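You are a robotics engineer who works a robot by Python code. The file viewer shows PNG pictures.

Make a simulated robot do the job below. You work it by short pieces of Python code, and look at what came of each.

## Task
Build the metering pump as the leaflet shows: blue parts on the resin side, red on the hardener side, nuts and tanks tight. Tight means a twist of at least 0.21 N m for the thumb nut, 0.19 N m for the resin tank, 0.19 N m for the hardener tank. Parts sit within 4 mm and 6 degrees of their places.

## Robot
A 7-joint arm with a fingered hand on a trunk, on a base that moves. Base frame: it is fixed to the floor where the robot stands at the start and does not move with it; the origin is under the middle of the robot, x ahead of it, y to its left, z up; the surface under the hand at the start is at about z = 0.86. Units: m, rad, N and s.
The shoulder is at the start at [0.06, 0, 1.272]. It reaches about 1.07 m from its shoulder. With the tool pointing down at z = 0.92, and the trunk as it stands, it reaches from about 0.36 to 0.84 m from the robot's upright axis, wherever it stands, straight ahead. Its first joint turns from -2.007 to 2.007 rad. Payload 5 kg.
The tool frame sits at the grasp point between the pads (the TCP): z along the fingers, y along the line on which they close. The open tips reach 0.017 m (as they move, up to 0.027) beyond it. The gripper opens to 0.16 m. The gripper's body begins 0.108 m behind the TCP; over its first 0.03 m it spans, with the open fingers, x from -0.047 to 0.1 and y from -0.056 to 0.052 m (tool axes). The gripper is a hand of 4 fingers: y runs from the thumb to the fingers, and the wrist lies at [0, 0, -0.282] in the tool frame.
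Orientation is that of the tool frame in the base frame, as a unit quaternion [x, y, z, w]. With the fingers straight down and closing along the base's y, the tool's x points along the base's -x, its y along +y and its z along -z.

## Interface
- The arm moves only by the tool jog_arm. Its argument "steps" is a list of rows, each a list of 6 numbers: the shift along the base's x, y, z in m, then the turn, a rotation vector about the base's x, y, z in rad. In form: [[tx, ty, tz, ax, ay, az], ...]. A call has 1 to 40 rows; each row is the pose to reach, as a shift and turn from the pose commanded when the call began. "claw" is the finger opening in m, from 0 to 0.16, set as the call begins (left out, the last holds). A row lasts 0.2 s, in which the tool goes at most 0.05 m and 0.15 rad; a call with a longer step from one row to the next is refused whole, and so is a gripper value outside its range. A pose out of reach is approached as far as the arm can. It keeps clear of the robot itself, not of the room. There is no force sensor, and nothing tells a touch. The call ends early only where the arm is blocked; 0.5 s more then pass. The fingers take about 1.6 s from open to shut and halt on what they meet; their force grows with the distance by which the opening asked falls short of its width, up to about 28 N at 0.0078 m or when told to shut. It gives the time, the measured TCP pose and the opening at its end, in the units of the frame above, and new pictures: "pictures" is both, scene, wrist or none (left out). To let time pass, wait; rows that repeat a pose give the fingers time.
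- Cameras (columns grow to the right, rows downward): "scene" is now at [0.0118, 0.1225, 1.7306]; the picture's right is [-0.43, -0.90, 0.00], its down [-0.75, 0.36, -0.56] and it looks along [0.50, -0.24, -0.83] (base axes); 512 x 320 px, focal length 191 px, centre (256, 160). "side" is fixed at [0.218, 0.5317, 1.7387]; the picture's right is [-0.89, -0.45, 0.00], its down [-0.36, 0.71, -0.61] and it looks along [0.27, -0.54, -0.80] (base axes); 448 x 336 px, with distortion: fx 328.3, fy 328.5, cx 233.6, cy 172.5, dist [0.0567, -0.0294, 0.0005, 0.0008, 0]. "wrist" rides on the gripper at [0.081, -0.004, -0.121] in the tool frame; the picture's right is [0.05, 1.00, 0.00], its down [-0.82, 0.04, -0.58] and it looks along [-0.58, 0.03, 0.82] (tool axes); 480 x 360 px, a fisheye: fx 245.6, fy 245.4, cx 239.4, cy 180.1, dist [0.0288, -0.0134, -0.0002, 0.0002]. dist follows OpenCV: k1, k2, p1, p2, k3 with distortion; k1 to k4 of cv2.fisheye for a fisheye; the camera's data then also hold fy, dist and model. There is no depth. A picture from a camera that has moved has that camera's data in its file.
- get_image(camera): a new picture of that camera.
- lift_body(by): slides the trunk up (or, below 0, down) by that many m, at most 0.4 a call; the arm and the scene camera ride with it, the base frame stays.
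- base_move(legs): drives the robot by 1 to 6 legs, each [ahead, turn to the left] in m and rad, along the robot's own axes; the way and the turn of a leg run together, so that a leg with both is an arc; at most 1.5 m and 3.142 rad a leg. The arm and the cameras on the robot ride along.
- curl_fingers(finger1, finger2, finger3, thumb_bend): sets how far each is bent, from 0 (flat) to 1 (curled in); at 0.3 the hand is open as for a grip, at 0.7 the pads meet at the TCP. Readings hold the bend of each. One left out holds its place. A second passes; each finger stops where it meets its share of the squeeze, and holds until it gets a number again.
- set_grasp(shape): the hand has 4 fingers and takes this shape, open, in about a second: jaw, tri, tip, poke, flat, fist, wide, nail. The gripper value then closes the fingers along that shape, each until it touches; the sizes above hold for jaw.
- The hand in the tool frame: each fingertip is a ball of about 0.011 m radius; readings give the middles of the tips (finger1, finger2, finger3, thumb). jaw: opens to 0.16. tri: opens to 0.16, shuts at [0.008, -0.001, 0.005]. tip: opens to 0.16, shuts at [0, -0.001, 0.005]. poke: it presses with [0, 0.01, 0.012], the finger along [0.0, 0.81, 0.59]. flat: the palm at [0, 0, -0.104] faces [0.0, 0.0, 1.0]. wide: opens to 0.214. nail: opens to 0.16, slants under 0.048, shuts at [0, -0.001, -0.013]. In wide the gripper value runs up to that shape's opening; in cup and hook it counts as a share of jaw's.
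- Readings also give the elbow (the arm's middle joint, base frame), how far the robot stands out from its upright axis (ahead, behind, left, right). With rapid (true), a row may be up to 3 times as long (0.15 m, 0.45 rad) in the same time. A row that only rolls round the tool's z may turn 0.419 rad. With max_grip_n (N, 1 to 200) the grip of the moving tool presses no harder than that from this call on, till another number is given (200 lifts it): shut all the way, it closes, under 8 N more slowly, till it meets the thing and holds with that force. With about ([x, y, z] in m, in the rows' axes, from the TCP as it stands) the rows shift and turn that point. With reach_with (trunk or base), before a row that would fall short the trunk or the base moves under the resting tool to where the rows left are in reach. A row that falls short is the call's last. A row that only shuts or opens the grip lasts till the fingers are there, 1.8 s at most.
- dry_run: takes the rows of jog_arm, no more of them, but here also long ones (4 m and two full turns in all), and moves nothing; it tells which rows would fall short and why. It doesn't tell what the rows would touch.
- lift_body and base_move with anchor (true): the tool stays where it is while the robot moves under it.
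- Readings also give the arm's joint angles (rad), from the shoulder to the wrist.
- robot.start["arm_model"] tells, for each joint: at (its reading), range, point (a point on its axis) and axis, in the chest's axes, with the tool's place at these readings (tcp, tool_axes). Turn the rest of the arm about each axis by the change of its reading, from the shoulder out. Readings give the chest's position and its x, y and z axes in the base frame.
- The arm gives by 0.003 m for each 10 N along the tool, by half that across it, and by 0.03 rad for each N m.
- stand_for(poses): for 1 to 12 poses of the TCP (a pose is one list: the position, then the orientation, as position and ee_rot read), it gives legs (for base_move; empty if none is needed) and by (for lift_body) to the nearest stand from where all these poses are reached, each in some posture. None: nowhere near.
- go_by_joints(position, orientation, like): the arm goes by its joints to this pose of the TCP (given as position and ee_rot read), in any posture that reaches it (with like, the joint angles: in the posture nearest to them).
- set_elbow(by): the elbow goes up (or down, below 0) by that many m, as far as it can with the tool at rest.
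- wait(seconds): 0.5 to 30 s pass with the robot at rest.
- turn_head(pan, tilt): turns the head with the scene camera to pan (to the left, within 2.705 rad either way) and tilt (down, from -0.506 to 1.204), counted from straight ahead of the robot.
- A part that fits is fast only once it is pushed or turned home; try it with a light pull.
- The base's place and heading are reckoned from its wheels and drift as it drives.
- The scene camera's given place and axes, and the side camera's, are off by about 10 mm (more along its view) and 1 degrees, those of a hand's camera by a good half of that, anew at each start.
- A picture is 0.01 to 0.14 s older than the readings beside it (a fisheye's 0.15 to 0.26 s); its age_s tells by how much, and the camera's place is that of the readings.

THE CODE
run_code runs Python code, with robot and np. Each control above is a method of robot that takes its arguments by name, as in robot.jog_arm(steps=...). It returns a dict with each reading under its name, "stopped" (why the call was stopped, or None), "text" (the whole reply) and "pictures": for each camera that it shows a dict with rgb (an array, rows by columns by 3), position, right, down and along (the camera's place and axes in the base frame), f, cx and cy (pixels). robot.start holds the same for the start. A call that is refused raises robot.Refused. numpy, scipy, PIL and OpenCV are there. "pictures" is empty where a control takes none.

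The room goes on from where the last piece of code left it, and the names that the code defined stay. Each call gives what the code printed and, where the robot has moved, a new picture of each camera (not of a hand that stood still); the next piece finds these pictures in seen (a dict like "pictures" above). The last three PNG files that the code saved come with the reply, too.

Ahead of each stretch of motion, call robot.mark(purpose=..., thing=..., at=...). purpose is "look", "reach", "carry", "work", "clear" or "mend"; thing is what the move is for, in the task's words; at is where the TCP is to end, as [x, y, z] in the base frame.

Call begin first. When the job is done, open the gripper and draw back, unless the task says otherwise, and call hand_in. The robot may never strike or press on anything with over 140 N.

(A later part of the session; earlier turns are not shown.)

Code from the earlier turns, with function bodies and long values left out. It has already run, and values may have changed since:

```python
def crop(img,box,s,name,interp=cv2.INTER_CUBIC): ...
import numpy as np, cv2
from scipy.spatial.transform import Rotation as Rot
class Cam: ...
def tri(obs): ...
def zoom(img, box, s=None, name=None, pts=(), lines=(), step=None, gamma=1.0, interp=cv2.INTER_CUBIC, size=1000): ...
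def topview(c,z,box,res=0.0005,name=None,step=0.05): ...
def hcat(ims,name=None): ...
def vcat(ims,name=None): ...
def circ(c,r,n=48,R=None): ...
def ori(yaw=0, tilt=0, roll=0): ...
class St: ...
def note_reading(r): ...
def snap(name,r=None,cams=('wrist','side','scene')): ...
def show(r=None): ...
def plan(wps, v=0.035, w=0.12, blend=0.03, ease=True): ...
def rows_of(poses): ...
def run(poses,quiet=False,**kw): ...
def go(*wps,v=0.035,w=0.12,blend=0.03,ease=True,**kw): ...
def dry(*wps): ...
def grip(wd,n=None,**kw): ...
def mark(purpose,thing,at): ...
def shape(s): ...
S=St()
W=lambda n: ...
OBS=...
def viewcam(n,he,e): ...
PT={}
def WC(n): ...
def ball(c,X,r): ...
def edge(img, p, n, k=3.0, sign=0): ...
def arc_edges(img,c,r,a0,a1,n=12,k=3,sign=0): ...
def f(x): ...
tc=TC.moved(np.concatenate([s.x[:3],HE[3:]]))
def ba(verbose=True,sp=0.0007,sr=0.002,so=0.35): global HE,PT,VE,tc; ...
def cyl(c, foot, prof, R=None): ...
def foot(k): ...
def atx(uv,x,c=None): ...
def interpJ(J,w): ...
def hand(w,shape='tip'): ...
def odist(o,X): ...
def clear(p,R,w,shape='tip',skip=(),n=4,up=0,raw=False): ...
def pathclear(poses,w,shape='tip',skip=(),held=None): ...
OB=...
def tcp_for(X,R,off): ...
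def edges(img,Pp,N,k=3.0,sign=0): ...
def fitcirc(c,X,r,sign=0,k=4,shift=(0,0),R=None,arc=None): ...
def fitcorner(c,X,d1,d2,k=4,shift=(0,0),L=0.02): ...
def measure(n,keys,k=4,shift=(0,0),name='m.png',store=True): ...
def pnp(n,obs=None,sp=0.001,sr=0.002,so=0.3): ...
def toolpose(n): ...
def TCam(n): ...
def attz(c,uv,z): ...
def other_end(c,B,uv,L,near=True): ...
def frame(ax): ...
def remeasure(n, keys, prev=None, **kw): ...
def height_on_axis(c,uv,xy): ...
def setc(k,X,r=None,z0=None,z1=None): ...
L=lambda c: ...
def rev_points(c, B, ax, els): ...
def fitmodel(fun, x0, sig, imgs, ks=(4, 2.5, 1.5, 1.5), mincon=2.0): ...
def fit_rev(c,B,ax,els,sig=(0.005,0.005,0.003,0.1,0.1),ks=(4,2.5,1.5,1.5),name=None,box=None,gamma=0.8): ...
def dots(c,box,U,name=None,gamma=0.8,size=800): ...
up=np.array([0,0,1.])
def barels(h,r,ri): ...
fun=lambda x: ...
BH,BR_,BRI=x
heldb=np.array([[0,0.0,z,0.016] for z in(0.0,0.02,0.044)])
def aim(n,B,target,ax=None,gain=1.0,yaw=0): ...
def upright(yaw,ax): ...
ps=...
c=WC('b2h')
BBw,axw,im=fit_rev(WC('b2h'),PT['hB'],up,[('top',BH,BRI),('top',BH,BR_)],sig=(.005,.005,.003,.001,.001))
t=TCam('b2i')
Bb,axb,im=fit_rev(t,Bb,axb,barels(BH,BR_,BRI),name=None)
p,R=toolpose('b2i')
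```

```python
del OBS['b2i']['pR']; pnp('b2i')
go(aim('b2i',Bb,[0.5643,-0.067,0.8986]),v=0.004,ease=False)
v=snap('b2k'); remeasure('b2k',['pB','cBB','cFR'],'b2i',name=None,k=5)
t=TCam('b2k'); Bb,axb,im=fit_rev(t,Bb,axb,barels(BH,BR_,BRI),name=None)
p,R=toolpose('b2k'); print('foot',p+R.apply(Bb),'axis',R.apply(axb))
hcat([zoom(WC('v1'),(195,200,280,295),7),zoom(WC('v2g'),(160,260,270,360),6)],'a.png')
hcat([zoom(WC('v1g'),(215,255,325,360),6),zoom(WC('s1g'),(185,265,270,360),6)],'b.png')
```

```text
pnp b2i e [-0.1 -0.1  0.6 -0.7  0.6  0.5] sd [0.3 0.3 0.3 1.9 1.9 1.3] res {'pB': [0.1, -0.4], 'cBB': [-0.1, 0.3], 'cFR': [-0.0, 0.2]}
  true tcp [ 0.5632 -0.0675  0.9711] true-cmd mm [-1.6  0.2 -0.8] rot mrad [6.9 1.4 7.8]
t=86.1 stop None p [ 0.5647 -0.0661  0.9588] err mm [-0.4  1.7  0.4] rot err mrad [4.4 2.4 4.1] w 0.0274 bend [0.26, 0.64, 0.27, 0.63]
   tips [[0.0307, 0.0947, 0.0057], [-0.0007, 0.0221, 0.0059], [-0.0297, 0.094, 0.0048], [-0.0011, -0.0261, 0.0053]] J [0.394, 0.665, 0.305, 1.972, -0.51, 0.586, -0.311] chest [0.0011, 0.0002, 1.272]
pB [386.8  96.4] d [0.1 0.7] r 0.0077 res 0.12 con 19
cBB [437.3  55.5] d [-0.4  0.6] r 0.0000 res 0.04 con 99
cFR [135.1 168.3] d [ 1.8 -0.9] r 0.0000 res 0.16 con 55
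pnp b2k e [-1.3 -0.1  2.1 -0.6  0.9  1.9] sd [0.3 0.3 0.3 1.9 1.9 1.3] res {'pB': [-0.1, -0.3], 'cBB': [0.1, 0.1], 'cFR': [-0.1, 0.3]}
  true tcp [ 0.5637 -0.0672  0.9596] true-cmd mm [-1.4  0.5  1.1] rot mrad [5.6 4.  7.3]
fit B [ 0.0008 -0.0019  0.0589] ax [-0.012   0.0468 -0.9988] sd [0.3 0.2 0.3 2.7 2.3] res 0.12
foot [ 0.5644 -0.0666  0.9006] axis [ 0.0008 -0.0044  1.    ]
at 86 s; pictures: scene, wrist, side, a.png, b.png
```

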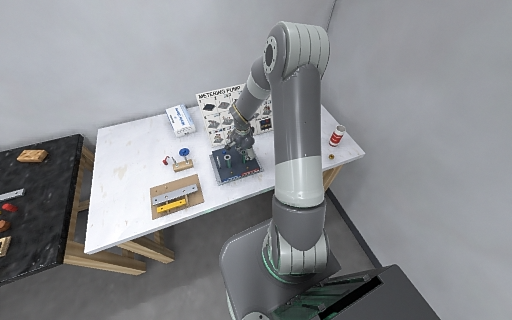

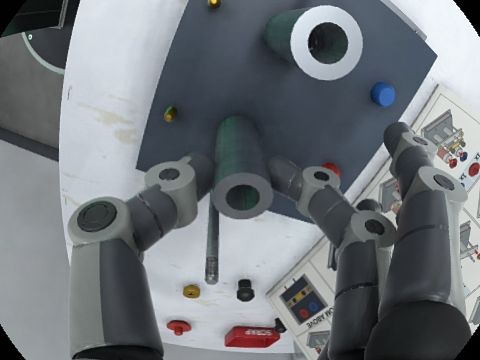

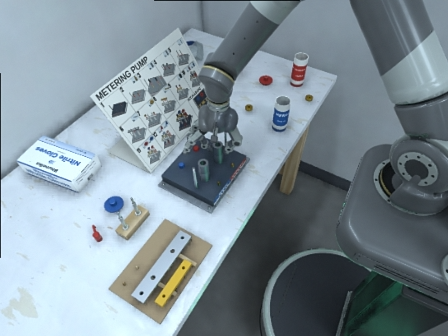

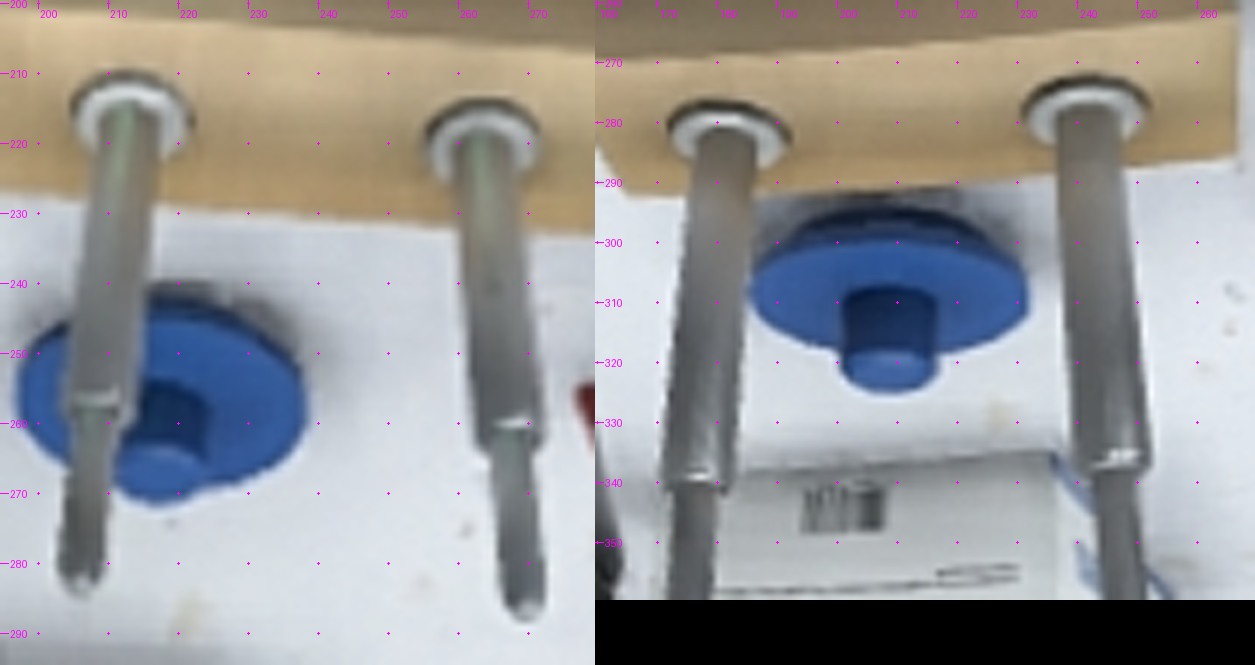

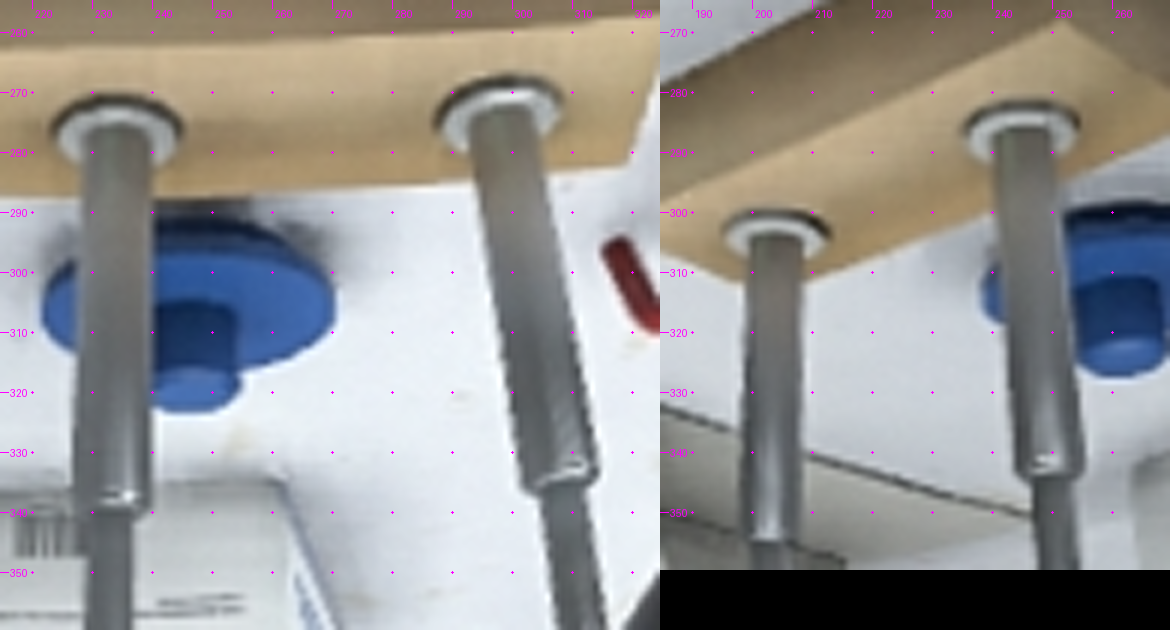

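```python
mark('clear','barrel',S.cp)
grip(0.046)
v=snap('b2r'); remeasure('b2r',['pB','cBB','cFR','cBR'],'b2k',name=None,k=5)
BRw,_,im=fit_rev(WC('b2r'),PT['hR'],up,barels(BH,BR_,BRI),sig=(.005,.005,.003,.01,.01)); print(BRw-PT['hR'])
setc('barR',PT['hR'],0.016,0.89,0.974)
o1=[(WC('v1'),(213.3,216.8)),(WC('v2g'),(181.9,282.8)),(WC('v1g'),(234.3,277.0)),(WC('s1g'),(204.2,304.0))]
o2=[(WC('v1'),(263.6,220.7)),(WC('v2g'),(241.6,278.8)),(WC('v1g'),(298.1,273.8)),(WC('s1g'),(245.0,286.9))]
P1=tri(o1); P2=tri(o2); print(P1,P2)
print('shoulder1',tri([(WC('v1'),(208.6,258.6)),(WC('v2g'),(176.3,340.0)),(WC('v1g'),(233.1,338.3)),(WC('s1g'),(202.8,344.3))]))
print('shoulder2',tri([(WC('v1'),(267.4,262.0)),(WC('v2g'),(246.0,336.7)),(WC('v1g'),(308.0,334.0)),(WC('s1g'),(249.4,342.7))]))
print('top1',height_on_axis(WC('v1'),(206.0,283.2),P1[0]),'top2',height_on_axis(WC('v1'),(269.6,286.8),P2[0]))
print('lid B knob',tri([(WC('v1'),(217.0,267.4)),(WC('v2g'),(208.6,321.3)),(WC('v1g'),(246.3,319.4)),(WC('s1g'),(261.2,324.0))]))
print('block corners',tri([(WC('v1'),(287,207.4)),(WC('v1g'),(325.8,257.2)),(WC('s1g'),(251.7,267.6))]))
```

```text
t=87.6 stop None p [ 0.5645 -0.0664  0.9587] err mm [-0.6  1.4  0.3] rot err mrad [6.  1.2 4.1] w 0.0456 bend [0.03, 0.59, 0.03, 0.59]
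   tips [[0.0303, 0.123, -0.0143], [0.0004, 0.0332, 0.0055], [-0.0301, 0.1212, -0.0125], [0.0007, -0.0349, 0.0037]] J [0.394, 0.665, 0.304, 1.972, -0.508, 0.585, -0.311] chest [0.001, 0.0002, 1.2719]
pB [388.1  96.7] d [1.  0.9] r 0.0078 res 0.08 con 18
cBB [438.8  55.4] d [1.1 0. ] r 0.0000 res 0.03 con 104
cFR [135.2 166.3] d [-0.1 -2.2] r 0.0000 res 0.20 con 40
cBR [318.6 226. ] d [0.8 1.1] r 0.0000 res 0.12 con 68
pnp b2r e [-1.2 -0.7  1.3 -0.   4.3  4. ] sd [0.3 0.4 0.4 1.8 2.6 1.9] res {'pB': [0.1, -0.7], 'cBB': [0.1, 0.3], 'cFR': [-0.0, 1.9], 'cBR': [-0.4, -0.5]}
  true tcp [ 0.5635 -0.0681  0.9587] true-cmd mm [-1.5 -0.4  0.3] rot mrad [6.2 6.8 9.2]
fit B [ 0.5644 -0.0673  0.8998] ax [ 0.0049 -0.001   1.    ] sd [0.2 0.3 0.2 2.4 3. ] res 0.12
[ 0.0001 -0.0003  0.0009]
(array([0.6877, 0.2107, 0.8854]), [[0.2, -0.2], [0.0, -0.3], [-0.2, 0.2], [0.2, 0.3]]) (array([0.6905, 0.265 , 0.8858]), [[0.1, -0.4], [0.0, -0.3], [-0.2, 0.3], [0.2, 0.3]])
shoulder1 (array([0.6894, 0.2102, 0.9377]), [[-0.3, -2.0], [1.0, -2.8], [-0.5, -2.3], [1.8, 7.9]])
shoulder2 (array([0.6902, 0.2649, 0.9406]), [[-0.0, -0.7], [0.1, 0.2], [-0.2, 0.1], [0.2, 0.2]])
top1 (array([0.6877, 0.211 , 0.9676]), array([0.0384, 0.3254])) top2 (array([0.6905, 0.265 , 0.9678]), array([ 0.0061, -0.0353]))
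lid B knob (array([0.7808, 0.2125, 0.8861]), [[0.2, -0.8], [-0.0, -0.1], [-0.3, 0.1], [0.5, 0.6]])
block corners (array([0.6736, 0.2881, 0.883 ]), [[-0.3, 0.1], [0.2, -0.4], [0.1, 0.3]])
at 88 s; pictures: scene, wrist, side
```

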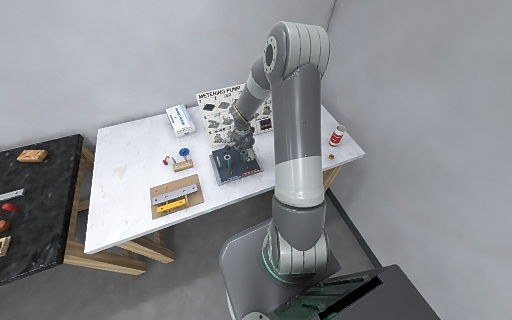

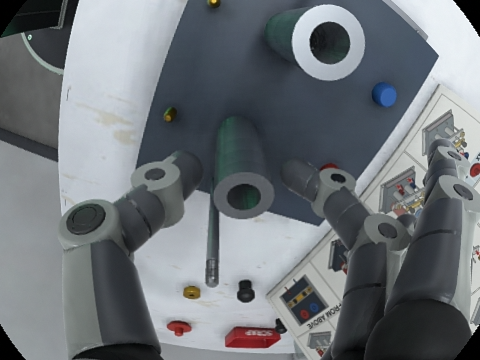

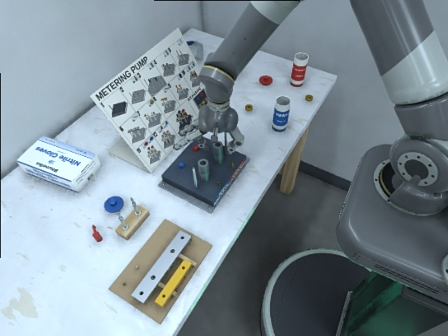

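```python
PL1=P1[0].copy(); PL2=P2[0].copy(); PL1[2]=PL2[2]=0.8856
setc('pl1',PL1,0.005,0.86,0.968); setc('pl2',PL2,0.005,0.86,0.968); setc('lidB',[0.7808,0.2125])
R=ori(-72,0,-4.0); p=tcp_for([PL1[0],PL1[1],0.928],R,[0,0.0008,0.0045])+[0.001,-0.0005,0.001]
print(clear(p,R,0.024,skip=('pl1',),n=5,up=0.06))
ps=plan([(S.cp+[0,0,0.08],None),([0.63,0.08,1.04],R),(p+[-0.002,-0.005,0.085],R),(p+[0,0,0.045],R),(p,R)],v=0.038,blend=0.025)
print(pathclear(ps,0.046,skip=('pl1',)))
mark('reach','plunger',p)
run(ps[:3],quiet=True) if False else None
# the fingers narrow only once they are above the barrel
k=next(i for i,(q,_) in enumerate(ps) if q[2]>1.0)+1
run(ps[:k],quiet=True); run(ps[k:],claw=0.024)
v=snap('p1g'); c=WC('p1g')
PLP=[(0,.008),(0,.005),(0.055,.005),(0.055,.003),(0.082,.003)]
zoom(c,(180,100,300,240),7,'a.png',lines=cyl(c,PL1,PLP),pts=[tc.proj([0,0.001,0.0045])])
```

```text
block/th_tip 31 pl2/f2_tip 36 lidB/f2_tip 52 spoutR/f1_tip 54 table/th_tip 56
barR/f2_tip@0 5 spR/f2_tip@0 20 studB/th_tip@6 26 studR/th_tip@0 31 block/th_tip@14 33 of 15 rows
t=91.5 stop None p [0.6868 0.2091 0.9324] err mm [-0.8 -0.7 -1. ] rot err mrad [ 0.3  1.1 -1.5] w 0.0226 bend [0.02, 0.64, 0.03, 0.64]
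   tips [[0.0298, 0.1232, -0.015], [-0.0005, 0.022, 0.0058], [-0.0301, 0.1216, -0.0138], [0.0003, -0.0249, 0.0051]] J [-0.127, 0.972, 0.3, 1.415, -0.595, 0.859, 0.024] chest [0.001, 0.0002, 1.2718]
at 92 s; pictures: scene, wrist, side, a.png
```

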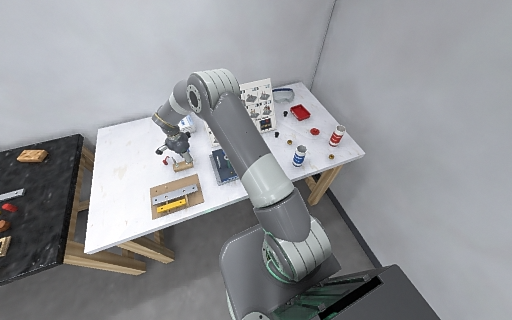

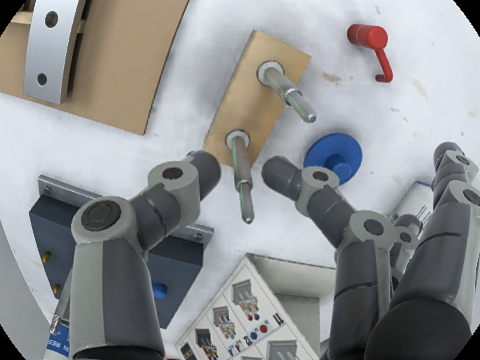

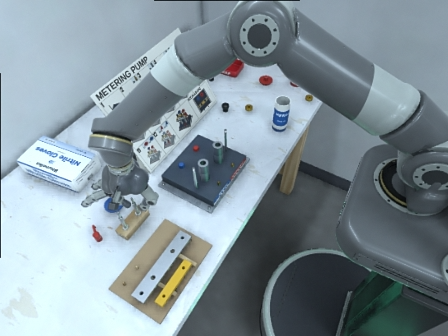

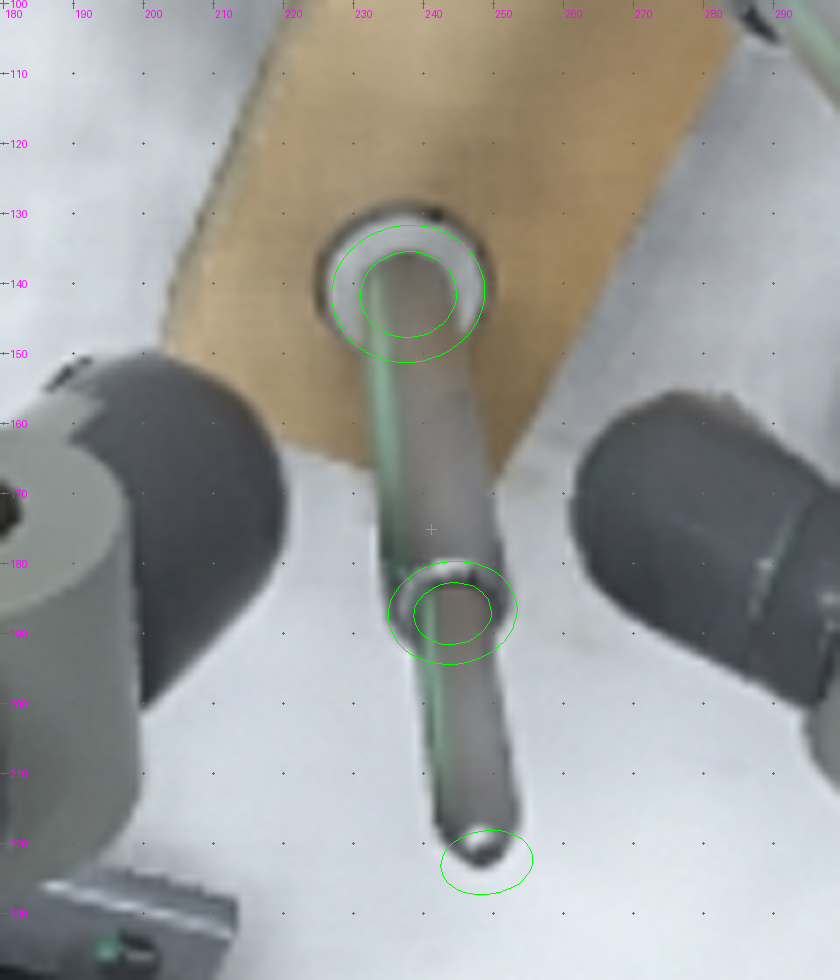

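```python
c=WC('p1g')
def plels(hs=0.055,ht=0.080,rp=0.008,rr=0.005,rt=0.003): return [('near',0,rp),('side',0.012,hs-0.003,rr),('side',hs+0.006,ht-0.003,rt),('near',hs,rr)]
cs=[WC('p1g'),WC('p1g'),WC('v1'),WC('v1')]
grip(0.004,9)
v=snap('p1c'); t=TCam('p1c')
Bp,axp,im=fit_rev(t,[0,0,0.0465],[0,0.07,-1],plels(),name='a.png',sig=(.005,.005,.001,.05,.05),box=(200,115,280,235))
zoom(WC('p1g'),(170,160,440,360),5,'b.png',step=0)
```

```text
t=93.0 stop None p [0.6868 0.2093 0.9327] err mm [-0.8 -0.5 -0.7] rot err mrad [ 0.7 -1.7 -1.5] w 0.0082 bend [0.13, 0.69, 0.15, 0.68]
   tips [[0.0302, 0.1123, -0.0052], [0.0001, 0.013, 0.0054], [-0.0301, 0.1088, -0.0021], [0.0004, -0.0152, 0.0039]] J [-0.127, 0.972, 0.3, 1.417, -0.595, 0.857, 0.026] chest [0.0011, 0.0004, 1.2718]
fit B [ 0.0015 -0.0018  0.0467] ax [-0.0222  0.0751 -0.9969] sd [0.4 0.1 0.9 5.5 2.1] res 0.25
at 93 s; pictures: scene, wrist, side, a.png, b.png
```

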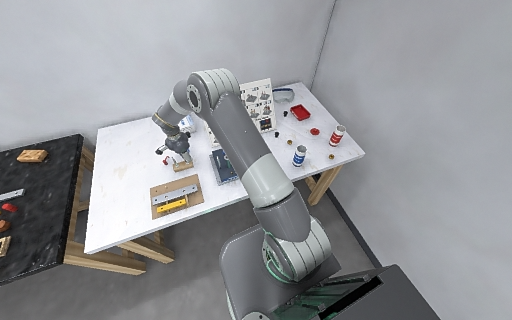

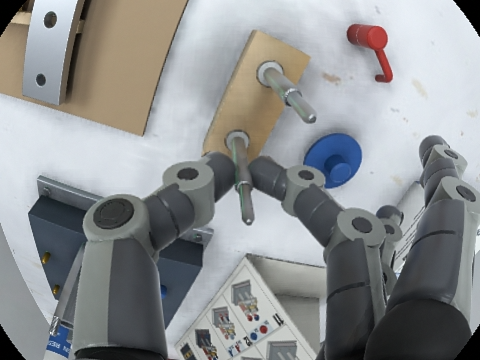

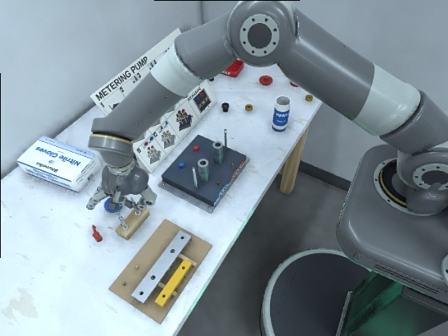

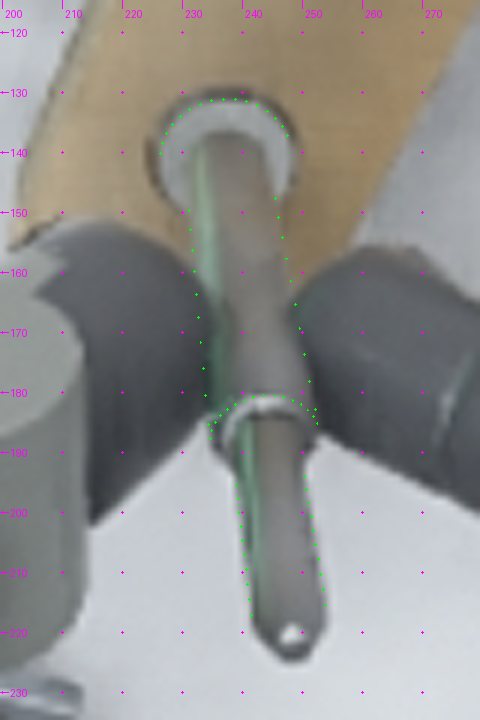

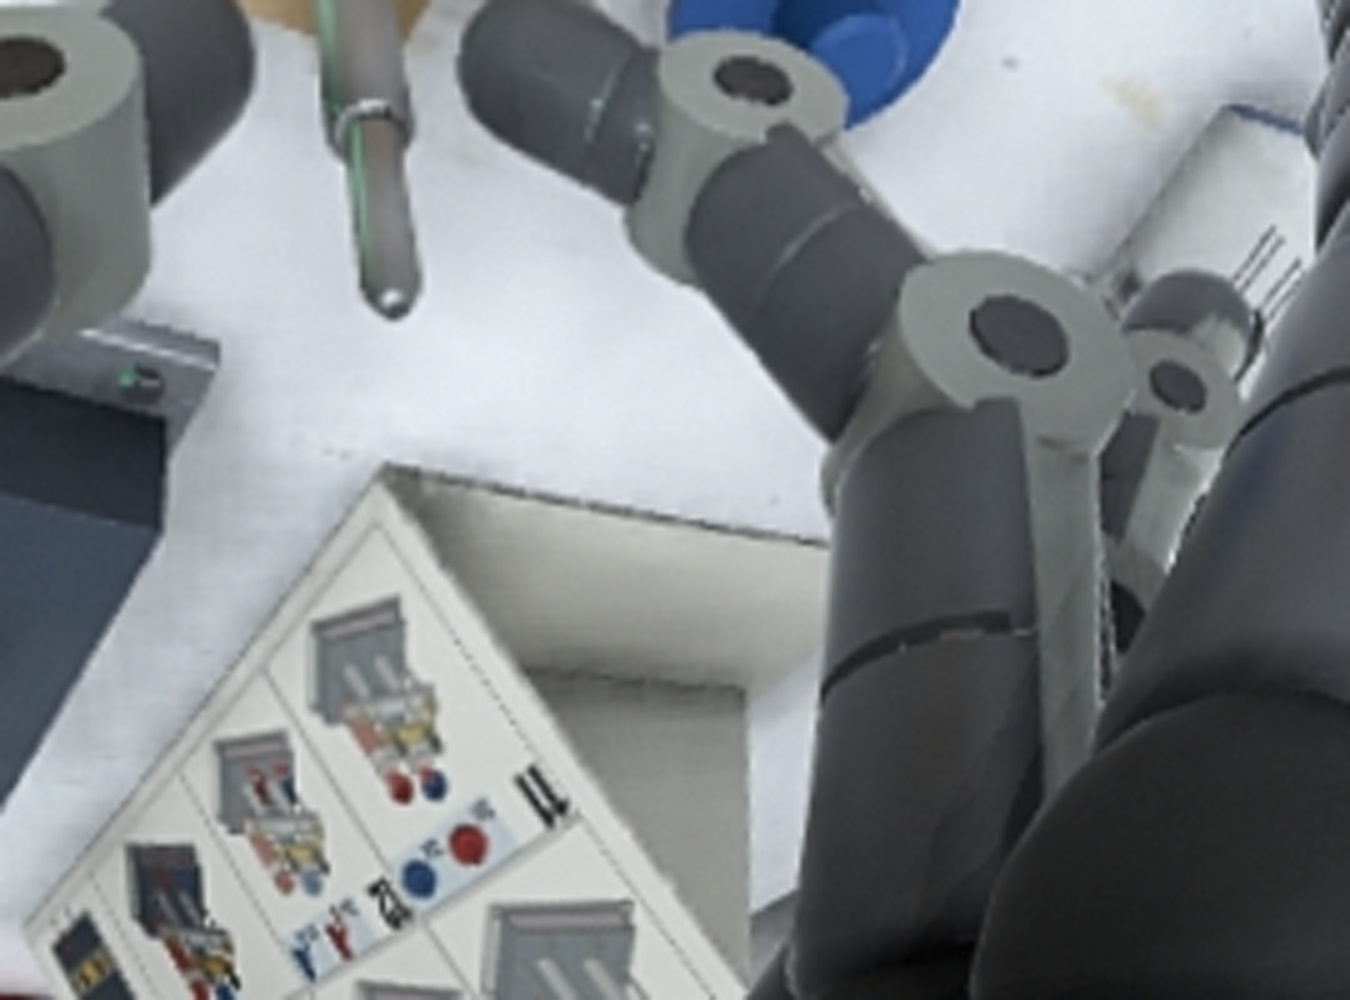

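```python
del OB['pl1']
R=Rot.from_rotvec([-0.003,-0.002,0])*upright(-72,np.array([-0.008,0.075,-0.997])); p=tcp_for([BRw[0],BRw[1],0.974+0.032],R,Bp)+[0.0012,-0.0003,0.001]
heldp=np.array([[0,0.0,z,0.008] for z in(0.0,0.02,0.044,0.063)])
ps=plan([(S.cp+[0,0,0.075],None),([0.665,0.15,1.085],R),([p[0]+0.01,p[1]+0.03,1.088],R),(p,R)],v=0.03,blend=0.022)
print(pathclear(ps[2:],0.01,held=heldp)); print(np.array([q for q,_ in ps[:5]]))
mark('carry','plunger',p-[0,0,0.045])
run(ps)
v=snap('p1h')
measure('p1h',['cBR','pR','pB','cBB','cFR','sB'],k=4,name='b.png'); c=WC('p1h')
zoom(c,(140,0,420,260),4,'c.png',pts=[c.proj(PT[k]) for k in PT if k[0] in 'chpns'],gamma=0.7)
zoom(c,(205,105,275,235),8,'a.png',gamma=0.7)
```

```text
barR/held@14 9 studR/held@14 33 block/held@0 35 pl2/f2_tip@0 40 spR/held@14 40 of 15 rows
[[0.6876 0.2098 0.9404]
 [0.6876 0.2098 0.9613]
 [0.6875 0.2095 0.99  ]
 [0.6847 0.2022 1.016 ]
 [0.6787 0.1862 1.0387]]
t=96.9 stop None p [ 0.5635 -0.0683  1.0522] err mm [-0.7  0.7 -1.5] rot err mrad [-1.2  3.1  2.7] w 0.0081 bend [0.27, 0.69, 0.25, 0.68]
   tips [[0.0297, 0.0935, 0.0054], [0.0001, 0.013, 0.0054], [-0.0301, 0.0963, 0.0041], [0.0004, -0.0152, 0.0039]] J [0.464, 0.469, 0.375, 1.988, -0.438, 0.761, -0.457] chest [0.0007, 0.0011, 1.2712]
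cBR [297.5 173.6] d [ 0.4 -0.6] r 0.0000 res 0.44 con 8
pR [302.5 130.2] d [ 0.4 -0.5] r 0.0079 res 0.13 con 22
pB [338.5  68.3] d [0.  0.7] r 0.0077 res 0.12 con 25
cBB [380.7  37.5] d [0.2 0.5] r 0.0000 res 0.02 con 90
cFR [155.7 125.7] d [-0.2 -0.6] r 0.0000 res 0.20 con 41
at 97 s; pictures: scene, wrist, side, b.png, c.png, a.png
```

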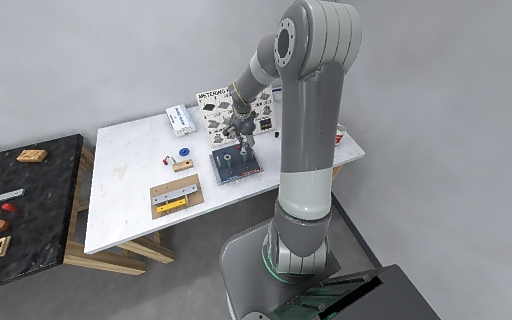

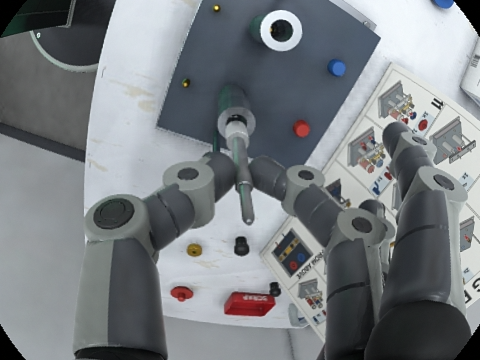

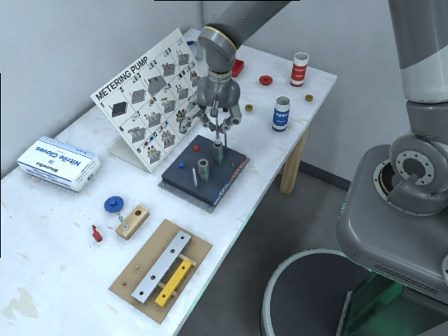

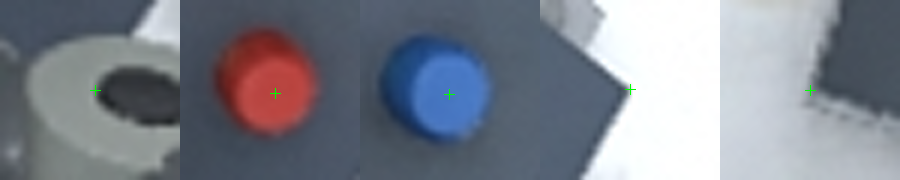

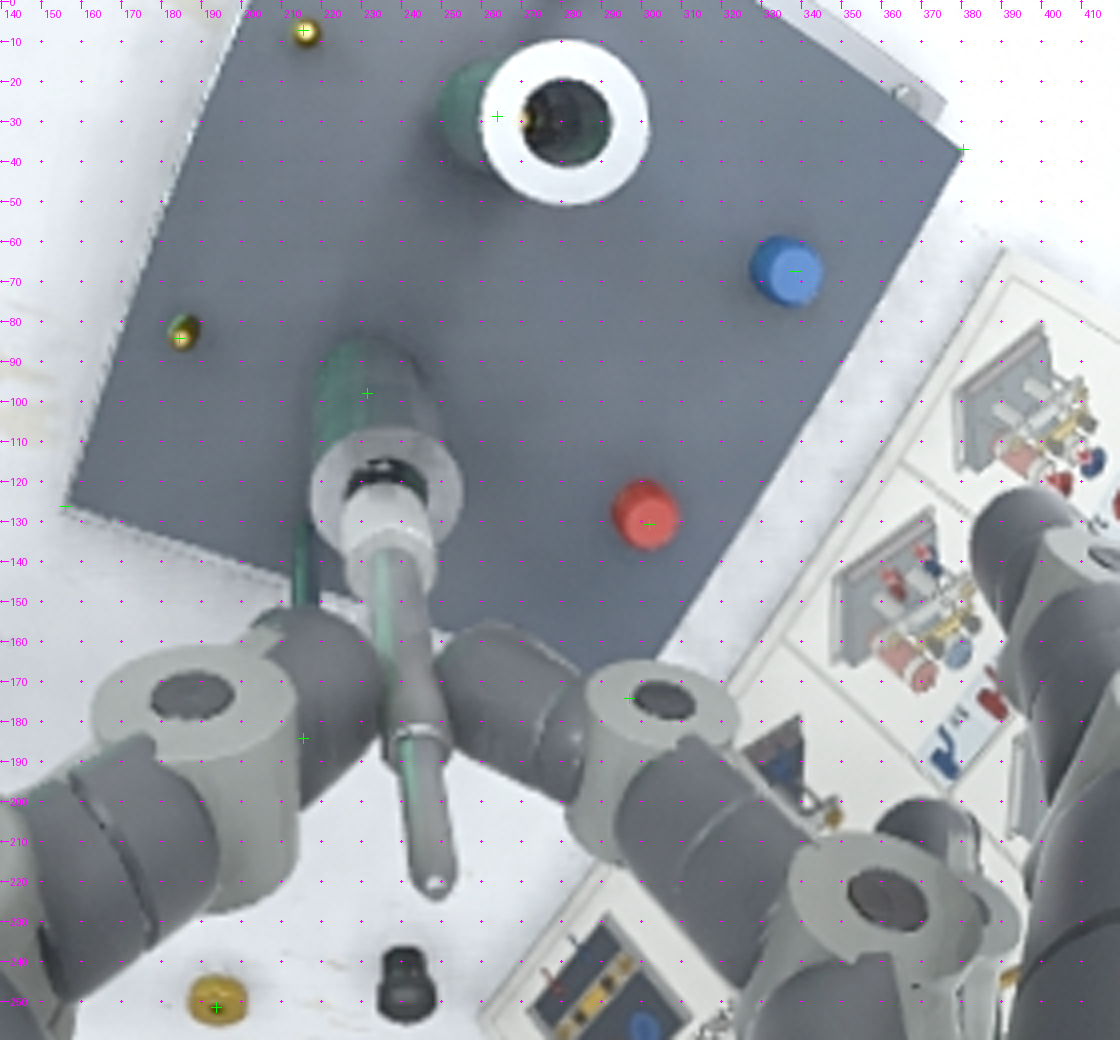

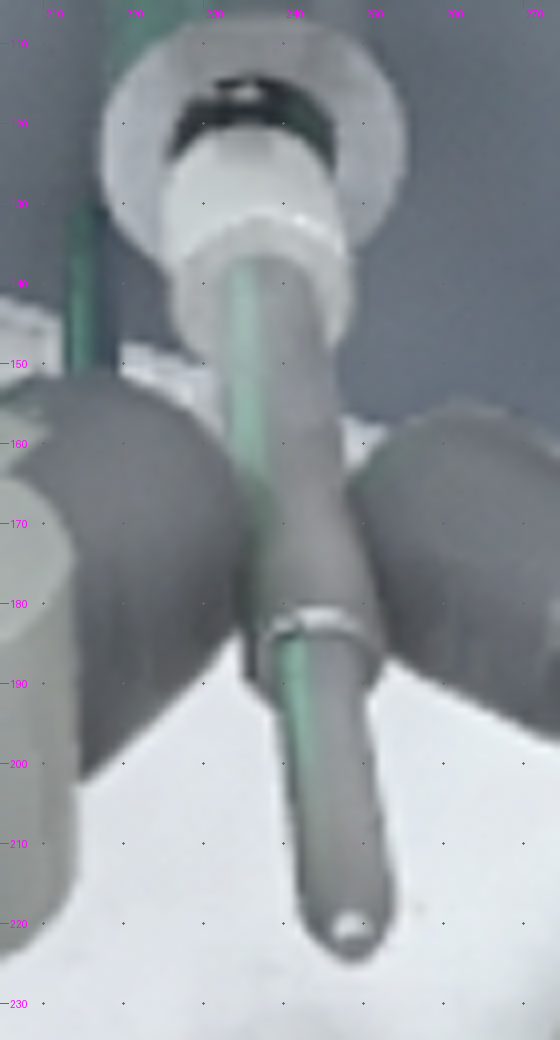

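```python
del OBS['p1h']['cBR']; OBS['p1h'].update(nR=(184.7,84.4),nB=(215.6,7.4),nut1=(194.0,251.5)); pnp('p1h')
t=TCam('p1h')
def plels(Lp=0.018,rp=0.0083,rr=0.0045,rt=0.003,hs=0.055,ht=0.080): return [('near',-Lp,rp),('side',-Lp+0.002,-0.001,rp),('near',0,rp),('side',0.014,0.032,rr),('side',hs+0.006,ht-0.003,rt),('near',hs,rr)]
un=lambda x:np.r_[x[3:5],-1]/np.linalg.norm(np.r_[x[3:5],-1])
x,sd,tg,res=fitmodel(lambda x:[rev_points(t,x[:3],un(x),plels(*x[5:10]))],np.r_[Bp,-0.01,0.075,0.018,0.0083,0.0045,0.003,0.055],[.003,.003,.0005,.015,.03,.005,.001,.001,.001,.001],[t.rgb],(3,2,1.5,1.5)); print(x,np.round(sd*1000,1),res)
PLX=x[5:10].copy(); Bp=x[:3]; axp=un(x); F=Bp-axp*x[5]; print('axis at tips',Bp+axp*(Bp[2]-0.0045))
dots(t,(205,105,275,235),rev_points(t,x[:3],un(x),plels(*x[5:10]))[0],'a.png',size=1000)
c=WC('p1h'); BRw,_,im=fit_rev(c,BRw,up,[('near',BH,BRI),('near',BH,BR_),('side',0.03,0.07,BR_)],sig=(.003,.003,.0003,.001,.001),name='b.png')
BBw,_,im=fit_rev(c,BBw,up,[('top',BH,BRI),('top',BH,BR_)],sig=(.003,.003,.0003,.001,.001))
p,R=toolpose('p1h'); print('piston foot',p+R.apply(F),'axis',R.apply(axp),'bore',BRw+up*BH)
```

```text
pnp p1h e [-0.1  0.1  0.1 -0.4  0.5  0.8] sd [0.3 0.3 0.4 1.4 1.8 1. ] res {'pR': [-0.3, 0.6], 'pB': [0.1, -0.6], 'cBB': [-0.1, -0.2], 'cFR': [0.4, 0.5], 'nR': [-0.1, -0.2], 'nB': [0.2, 0.0], 'nut1': [-0.2, -0.1]}
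  true tcp [ 0.5629 -0.0693  1.0503] true-cmd mm [-1.3 -0.3 -3.5] rot mrad [0.  2.5 1.9]
[ 0.0001 -0.0016  0.0467 -0.0061  0.074   0.0227  0.0086  0.0051  0.003   0.0545] [ 0.3  0.1  0.5 11.9  2.2  0.9  0.1  0.1  0.1  0.8] 0.19055809205451235
axis at tips [-0.0001  0.0016  0.0046]
fit B [ 0.5647 -0.0665  0.8996] ax [-0.      0.0001  1.    ] sd [0.1 0.2 0.4 1.  1. ] res 0.24
fit B [0.5694 0.0173 0.8985] ax [0. 0. 1.] sd [0.1 0.1 0.3 1.  1. ] res 0.14
piston foot [ 0.5648 -0.0692  0.9809] axis [-0.0012  0.0044  1.    ] bore [ 0.5647 -0.0665  0.9747]
at 97 s; pictures: a.png, b.png
```

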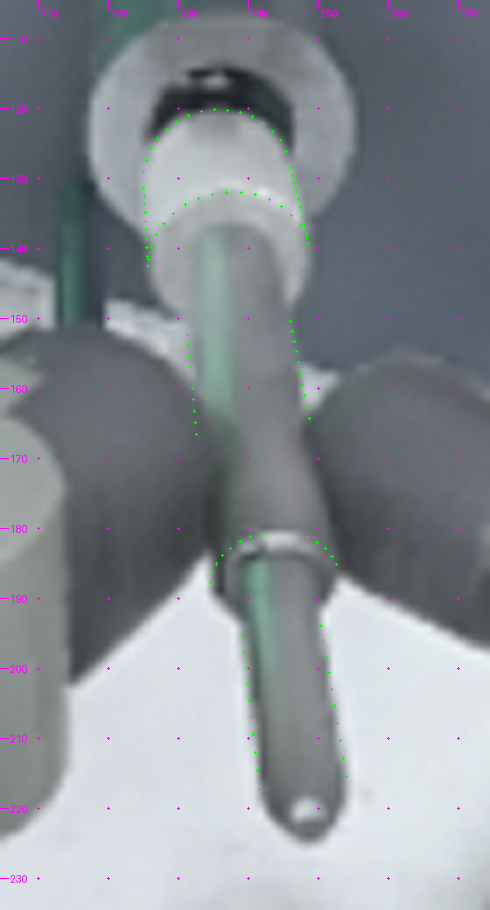

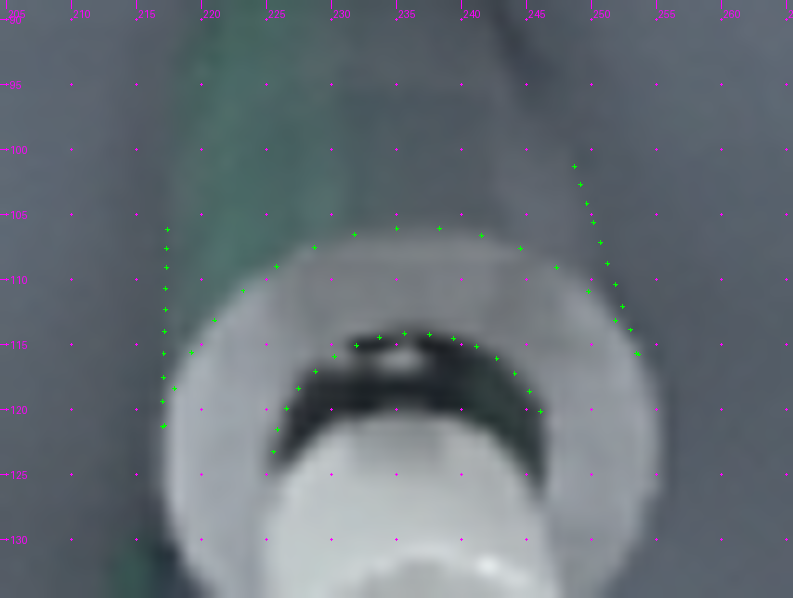

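```python
go(aim('p1h',F,[BRw[0],BRw[1],0.9765]),v=0.003,ease=False)
def plunger_check(n,prev,Bw,keys):
    global Bp,axp,F
    snap(n); remeasure(n,keys,prev,name=None,k=4)
    t=TCam(n); Bp,axp,im=fit_rev(t,Bp,axp,plels(*PLX),sig=(.003,.003,.0003,.008,.03),ks=(2.5,1.5,1.5),name='',box=(205,100,275,235))
    F=Bp-axp*PLX[0]; p,R=toolpose(n); c=WC(n)
    B2,_,im2=fit_rev(c,Bw,up,[('near',BH,BR_),('near',BH,BRI),('side',0.03,0.07,BR_)],sig=(.002,.002,.0002,.001,.001),ks=(2,1.5,1.5),name='',box=(210,100,262,152))
    hcat([im,im2],'a.png'); print('piston foot',p+R.apply(F),'axis',R.apply(axp),'bore',B2+up*BH); return B2
B2=plunger_check('p1i','p1h',BRw,['pR','pB','cBB','cFR'])
```

```text
t=97.6 stop None p [ 0.5639 -0.0652  1.0474] err mm [-0.2  1.2 -2. ] rot err mrad [-1.1  3.2  1.1] w 0.0081 bend [0.27, 0.69, 0.25, 0.68]
   tips [[0.0297, 0.0935, 0.0054], [0.0001, 0.013, 0.0054], [-0.0301, 0.0963, 0.0041], [0.0004, -0.0152, 0.0039]] J [0.456, 0.475, 0.372, 1.99, -0.44, 0.752, -0.445] chest [0.0006, 0.001, 1.2712]
pR [302.1 132.5] d [ 0.3 -0.6] r 0.0079 res 0.09 con 22
pB [338.5  70.2] d [-0.2  0.4] r 0.0077 res 0.14 con 23
cBB [381.1  39.1] d [-0.   0.1] r 0.0000 res 0.03 con 90
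cFR [154.9 127.8] d [-0.1 -0.7] r 0.0000 res 0.17 con 45
pnp p1i e [-0.2 -0.1  0.5 -0.4  0.2  2.4] sd [0.4 0.4 0.4 1.8 1.8 1.5] res {'pR': [-0.4, 0.3], 'pB': [0.2, -0.5], 'cBB': [-0.0, -0.1], 'cFR': [0.2, 0.3]}
  true tcp [ 0.5628 -0.0671  1.0482] true-cmd mm [-1.4 -0.8 -1.1] rot mrad [-2.7  0.8  4.2]
fit B [ 0.0002 -0.0016  0.0467] ax [-0.0079  0.0744 -0.9972] sd [0.2 0.1 0.3 2.6 1.2] res 0.23
fit B [ 0.5645 -0.0666  0.8996] ax [-0.      0.0001  1.    ] sd [0.1 0.1 0.2 1.  1. ] res 0.22
piston foot [ 0.5647 -0.0671  0.9788] axis [-0.0018  0.0057  1.    ] bore [ 0.5645 -0.0666  0.9747]
at 98 s; pictures: scene, wrist, side, a.png
```

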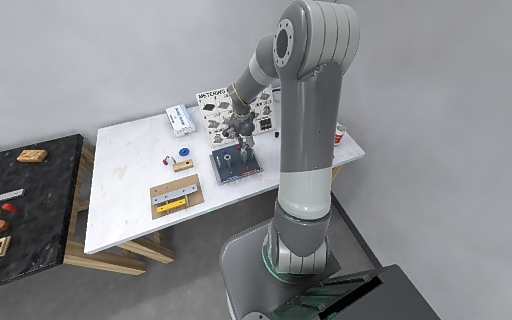

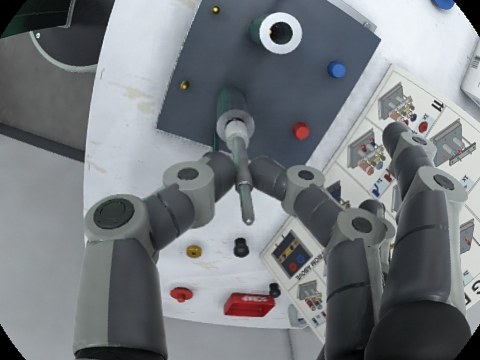

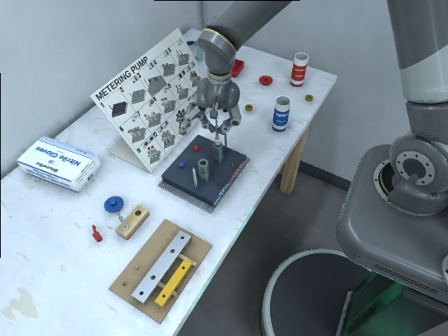

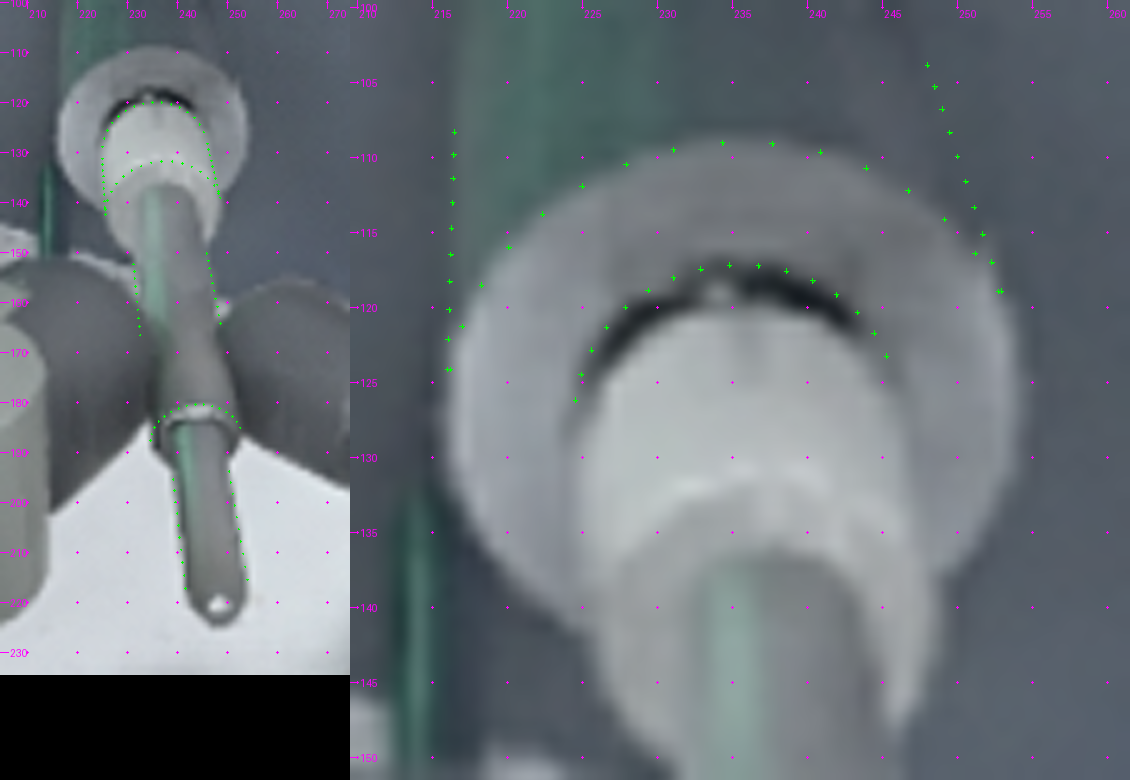

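```python
go(aim('p1i',F,[B2[0],B2[1]-0.0002,0.969]),v=0.0025,ease=False)
B2=plunger_check('p1j','p1i',B2,['pR','pB','cBB','cFR'])
```

```text
t=98.7 stop None p [ 0.5631 -0.0658  1.0389] err mm [-0.9  0.2 -0.6] rot err mrad [-1.1  3.2  1.1] w 0.0081 bend [0.27, 0.69, 0.25, 0.68]
   tips [[0.0297, 0.0935, 0.0054], [0.0001, 0.013, 0.0054], [-0.0301, 0.0963, 0.0041], [0.0004, -0.0152, 0.0039]] J [0.449, 0.49, 0.363, 1.997, -0.443, 0.724, -0.429] chest [0.0006, 0.0009, 1.2712]
pR [304.8 137.2] d [0.4 0.4] r 0.0079 res 0.10 con 20
pB [343.   72.9] d [0.3 0.8] r 0.0078 res 0.11 con 19
cBB [386.3  40.8] d [0.5 0.2] r 0.0000 res 0.05 con 88
cFR [153.6 132.3] d [-0.3  0.4] r 0.0000 res 0.10 con 36
pnp p1j e [-0.2  0.1 -0.4 -0.5  0.4  2. ] sd [0.4 0.4 0.4 1.8 1.9 1.4] res {'pR': [-0.1, 0.2], 'pB': [0.0, -0.4], 'cBB': [-0.1, 0.0], 'cFR': [0.2, 0.2]}
  true tcp [ 0.5622 -0.0668  1.038 ] true-cmd mm [-1.7 -0.8 -1.5] rot mrad [-0.6  2.8  3.4]
fit B [-0.0015 -0.0011  0.0468] ax [ 0.0267  0.0651 -0.9975] sd [0.2 0.1 0.3 3.1 1.3] res 0.30
fit B [ 0.5644 -0.0669  0.8996] ax [0.0001 0.0001 1.    ] sd [0.1 0.1 0.2 1.  1. ] res 0.18
piston foot [ 0.5655 -0.0688  0.9687] axis [-0.0194  0.0334  0.9993] bore [ 0.5644 -0.0669  0.9747]
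at 99 s; pictures: scene, wrist, side, a.png
```

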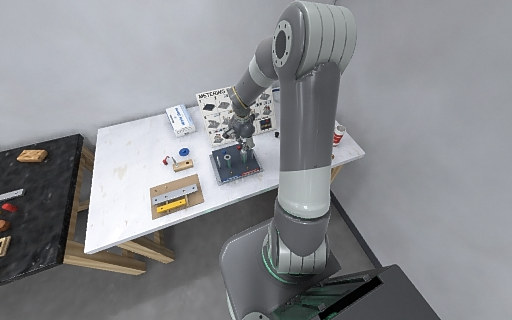

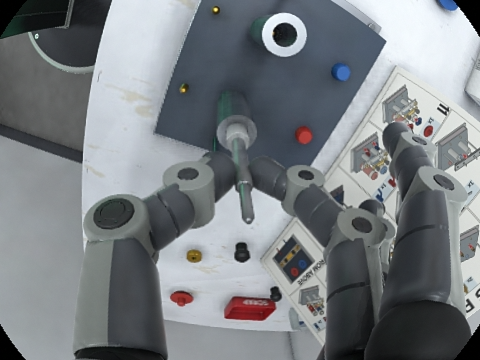

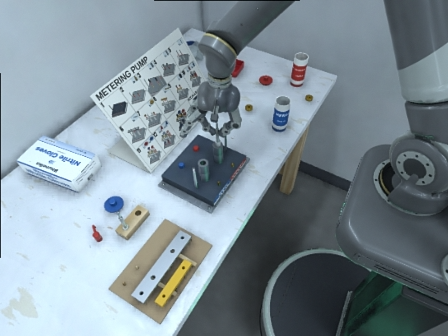

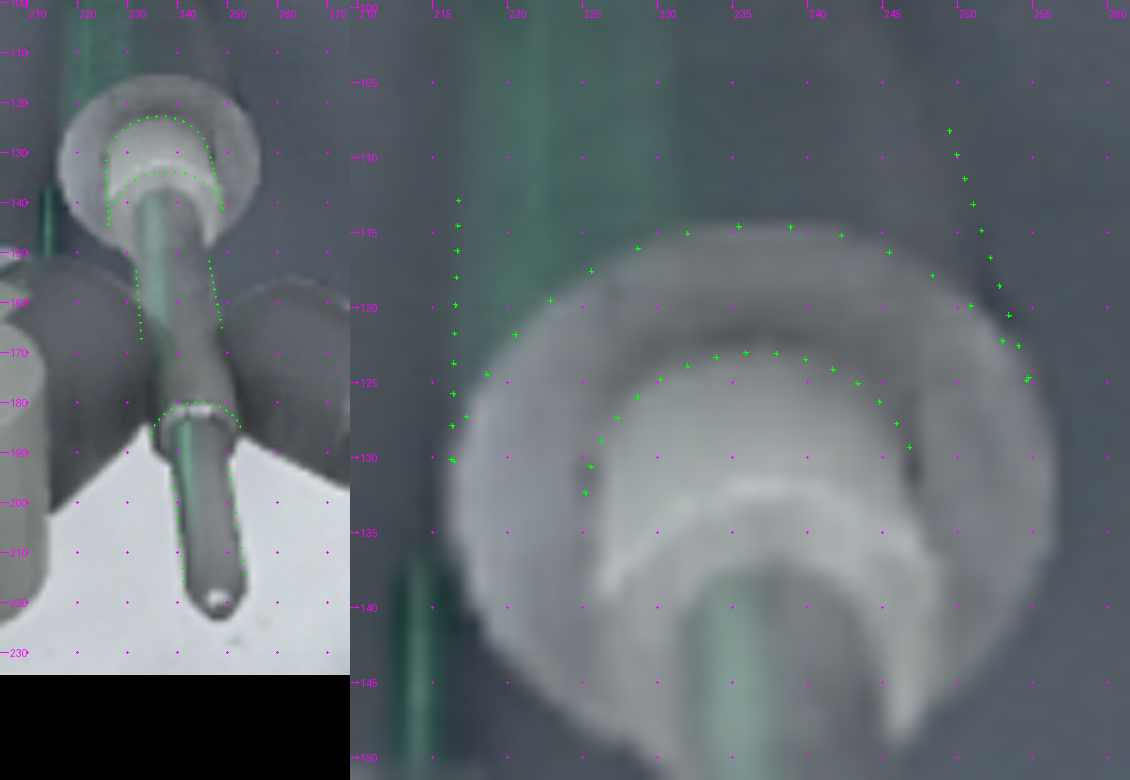

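```python
go((S.cp+[0.0008,-0.0005,-0.008],None),(S.cp+[0.0008,-0.0007,-0.0245],None),v=0.005,blend=0.002,ease=False)
snap('p1k'); remeasure('p1k',['pR','pB','cBB','cFR'],'p1j',name=None)
mark('clear','plunger',S.cp)
grip(0.024)
snap('p1r'); remeasure('p1r',['pR','pB','cBB','cFR'],'p1k',name=None)
hcat([zoom(WC('p1k'),(205,100,275,235),7,gamma=0.7),zoom(WC('p1r'),(205,100,275,235),7,gamma=0.7)],'a.png')
```

```text
t=100.2 stop None p [ 0.5635 -0.0663  1.0154] err mm [-1.3  0.4  0.4] rot err mrad [-1.1  3.2  1.1] w 0.0081 bend [0.27, 0.69, 0.25, 0.68]
   tips [[0.0297, 0.0935, 0.0054], [0.0001, 0.013, 0.0054], [-0.0301, 0.0963, 0.0041], [0.0004, -0.0152, 0.0039]] J [0.431, 0.538, 0.342, 1.997, -0.452, 0.672, -0.398] chest [0.0004, 0.001, 1.2713]
pR [311.3 145.6] d [ 0.2 -1. ] r 0.0080 res 0.10 con 21
pB [352.9  77.2] d [-0.8  0.2] r 0.0076 res 0.10 con 25
cBB [398.2  42.9] d [-0.8 -0.2] r 0.0000 res 0.03 con 90
cFR [148.1 140.8] d [-0.4 -0.3] r 0.0000 res 0.10 con 42
pnp p1k e [-0.1  0.1  0.3  0.2 -0.6  1.5] sd [0.4 0.3 0.4 1.8 1.9 1.3] res {'pR': [-0.6, 0.6], 'pB': [0.1, -0.6], 'cBB': [0.1, -0.1], 'cFR': [0.3, 0.1]}
  true tcp [ 0.5629 -0.0675  1.0149] true-cmd mm [-1.9 -0.8 -0.1] rot mrad [-2.1  2.3  3.3]
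t=101.7 stop None p [ 0.5644 -0.068   1.015 ] err mm [-0.4 -1.3 -0. ] rot err mrad [-1.1  3.2  1.1] w 0.0254 bend [0.07, 0.64, 0.03, 0.64]
   tips [[0.0304, 0.1173, -0.0085], [0.0011, 0.0228, 0.0065], [-0.0304, 0.1244, -0.0145], [0.0003, -0.0239, 0.0045]] J [0.431, 0.538, 0.342, 1.998, -0.452, 0.67, -0.398] chest [0.0006, 0.0009, 1.2712]
pR [311.6 145.9] d [-0.9 -0. ] r 0.0080 res 0.08 con 21
pB [353.6  77. ] d [-1.3  0.8] r 0.0079 res 0.15 con 23
cBB [398.9  42.8] d [-1.   0.3] r 0.0000 res 0.02 con 99
cFR [147.9 141. ] d [-1.6  0.5] r 0.0000 res 0.13 con 44
pnp p1r e [ 1.   0.9  0.1  0.5 -1.   1.8] sd [0.4 0.3 0.4 1.8 1.9 1.4] res {'pR': [-0.3, 0.5], 'pB': [0.1, -0.5], 'cBB': [0.1, -0.1], 'cFR': [0.4, 0.0]}
  true tcp [ 0.5628 -0.068   1.0138] true-cmd mm [-2.  -1.3 -1.2] rot mrad [-0.9  1.7  3.5]
at 102 s; pictures: scene, wrist, side, a.png
```

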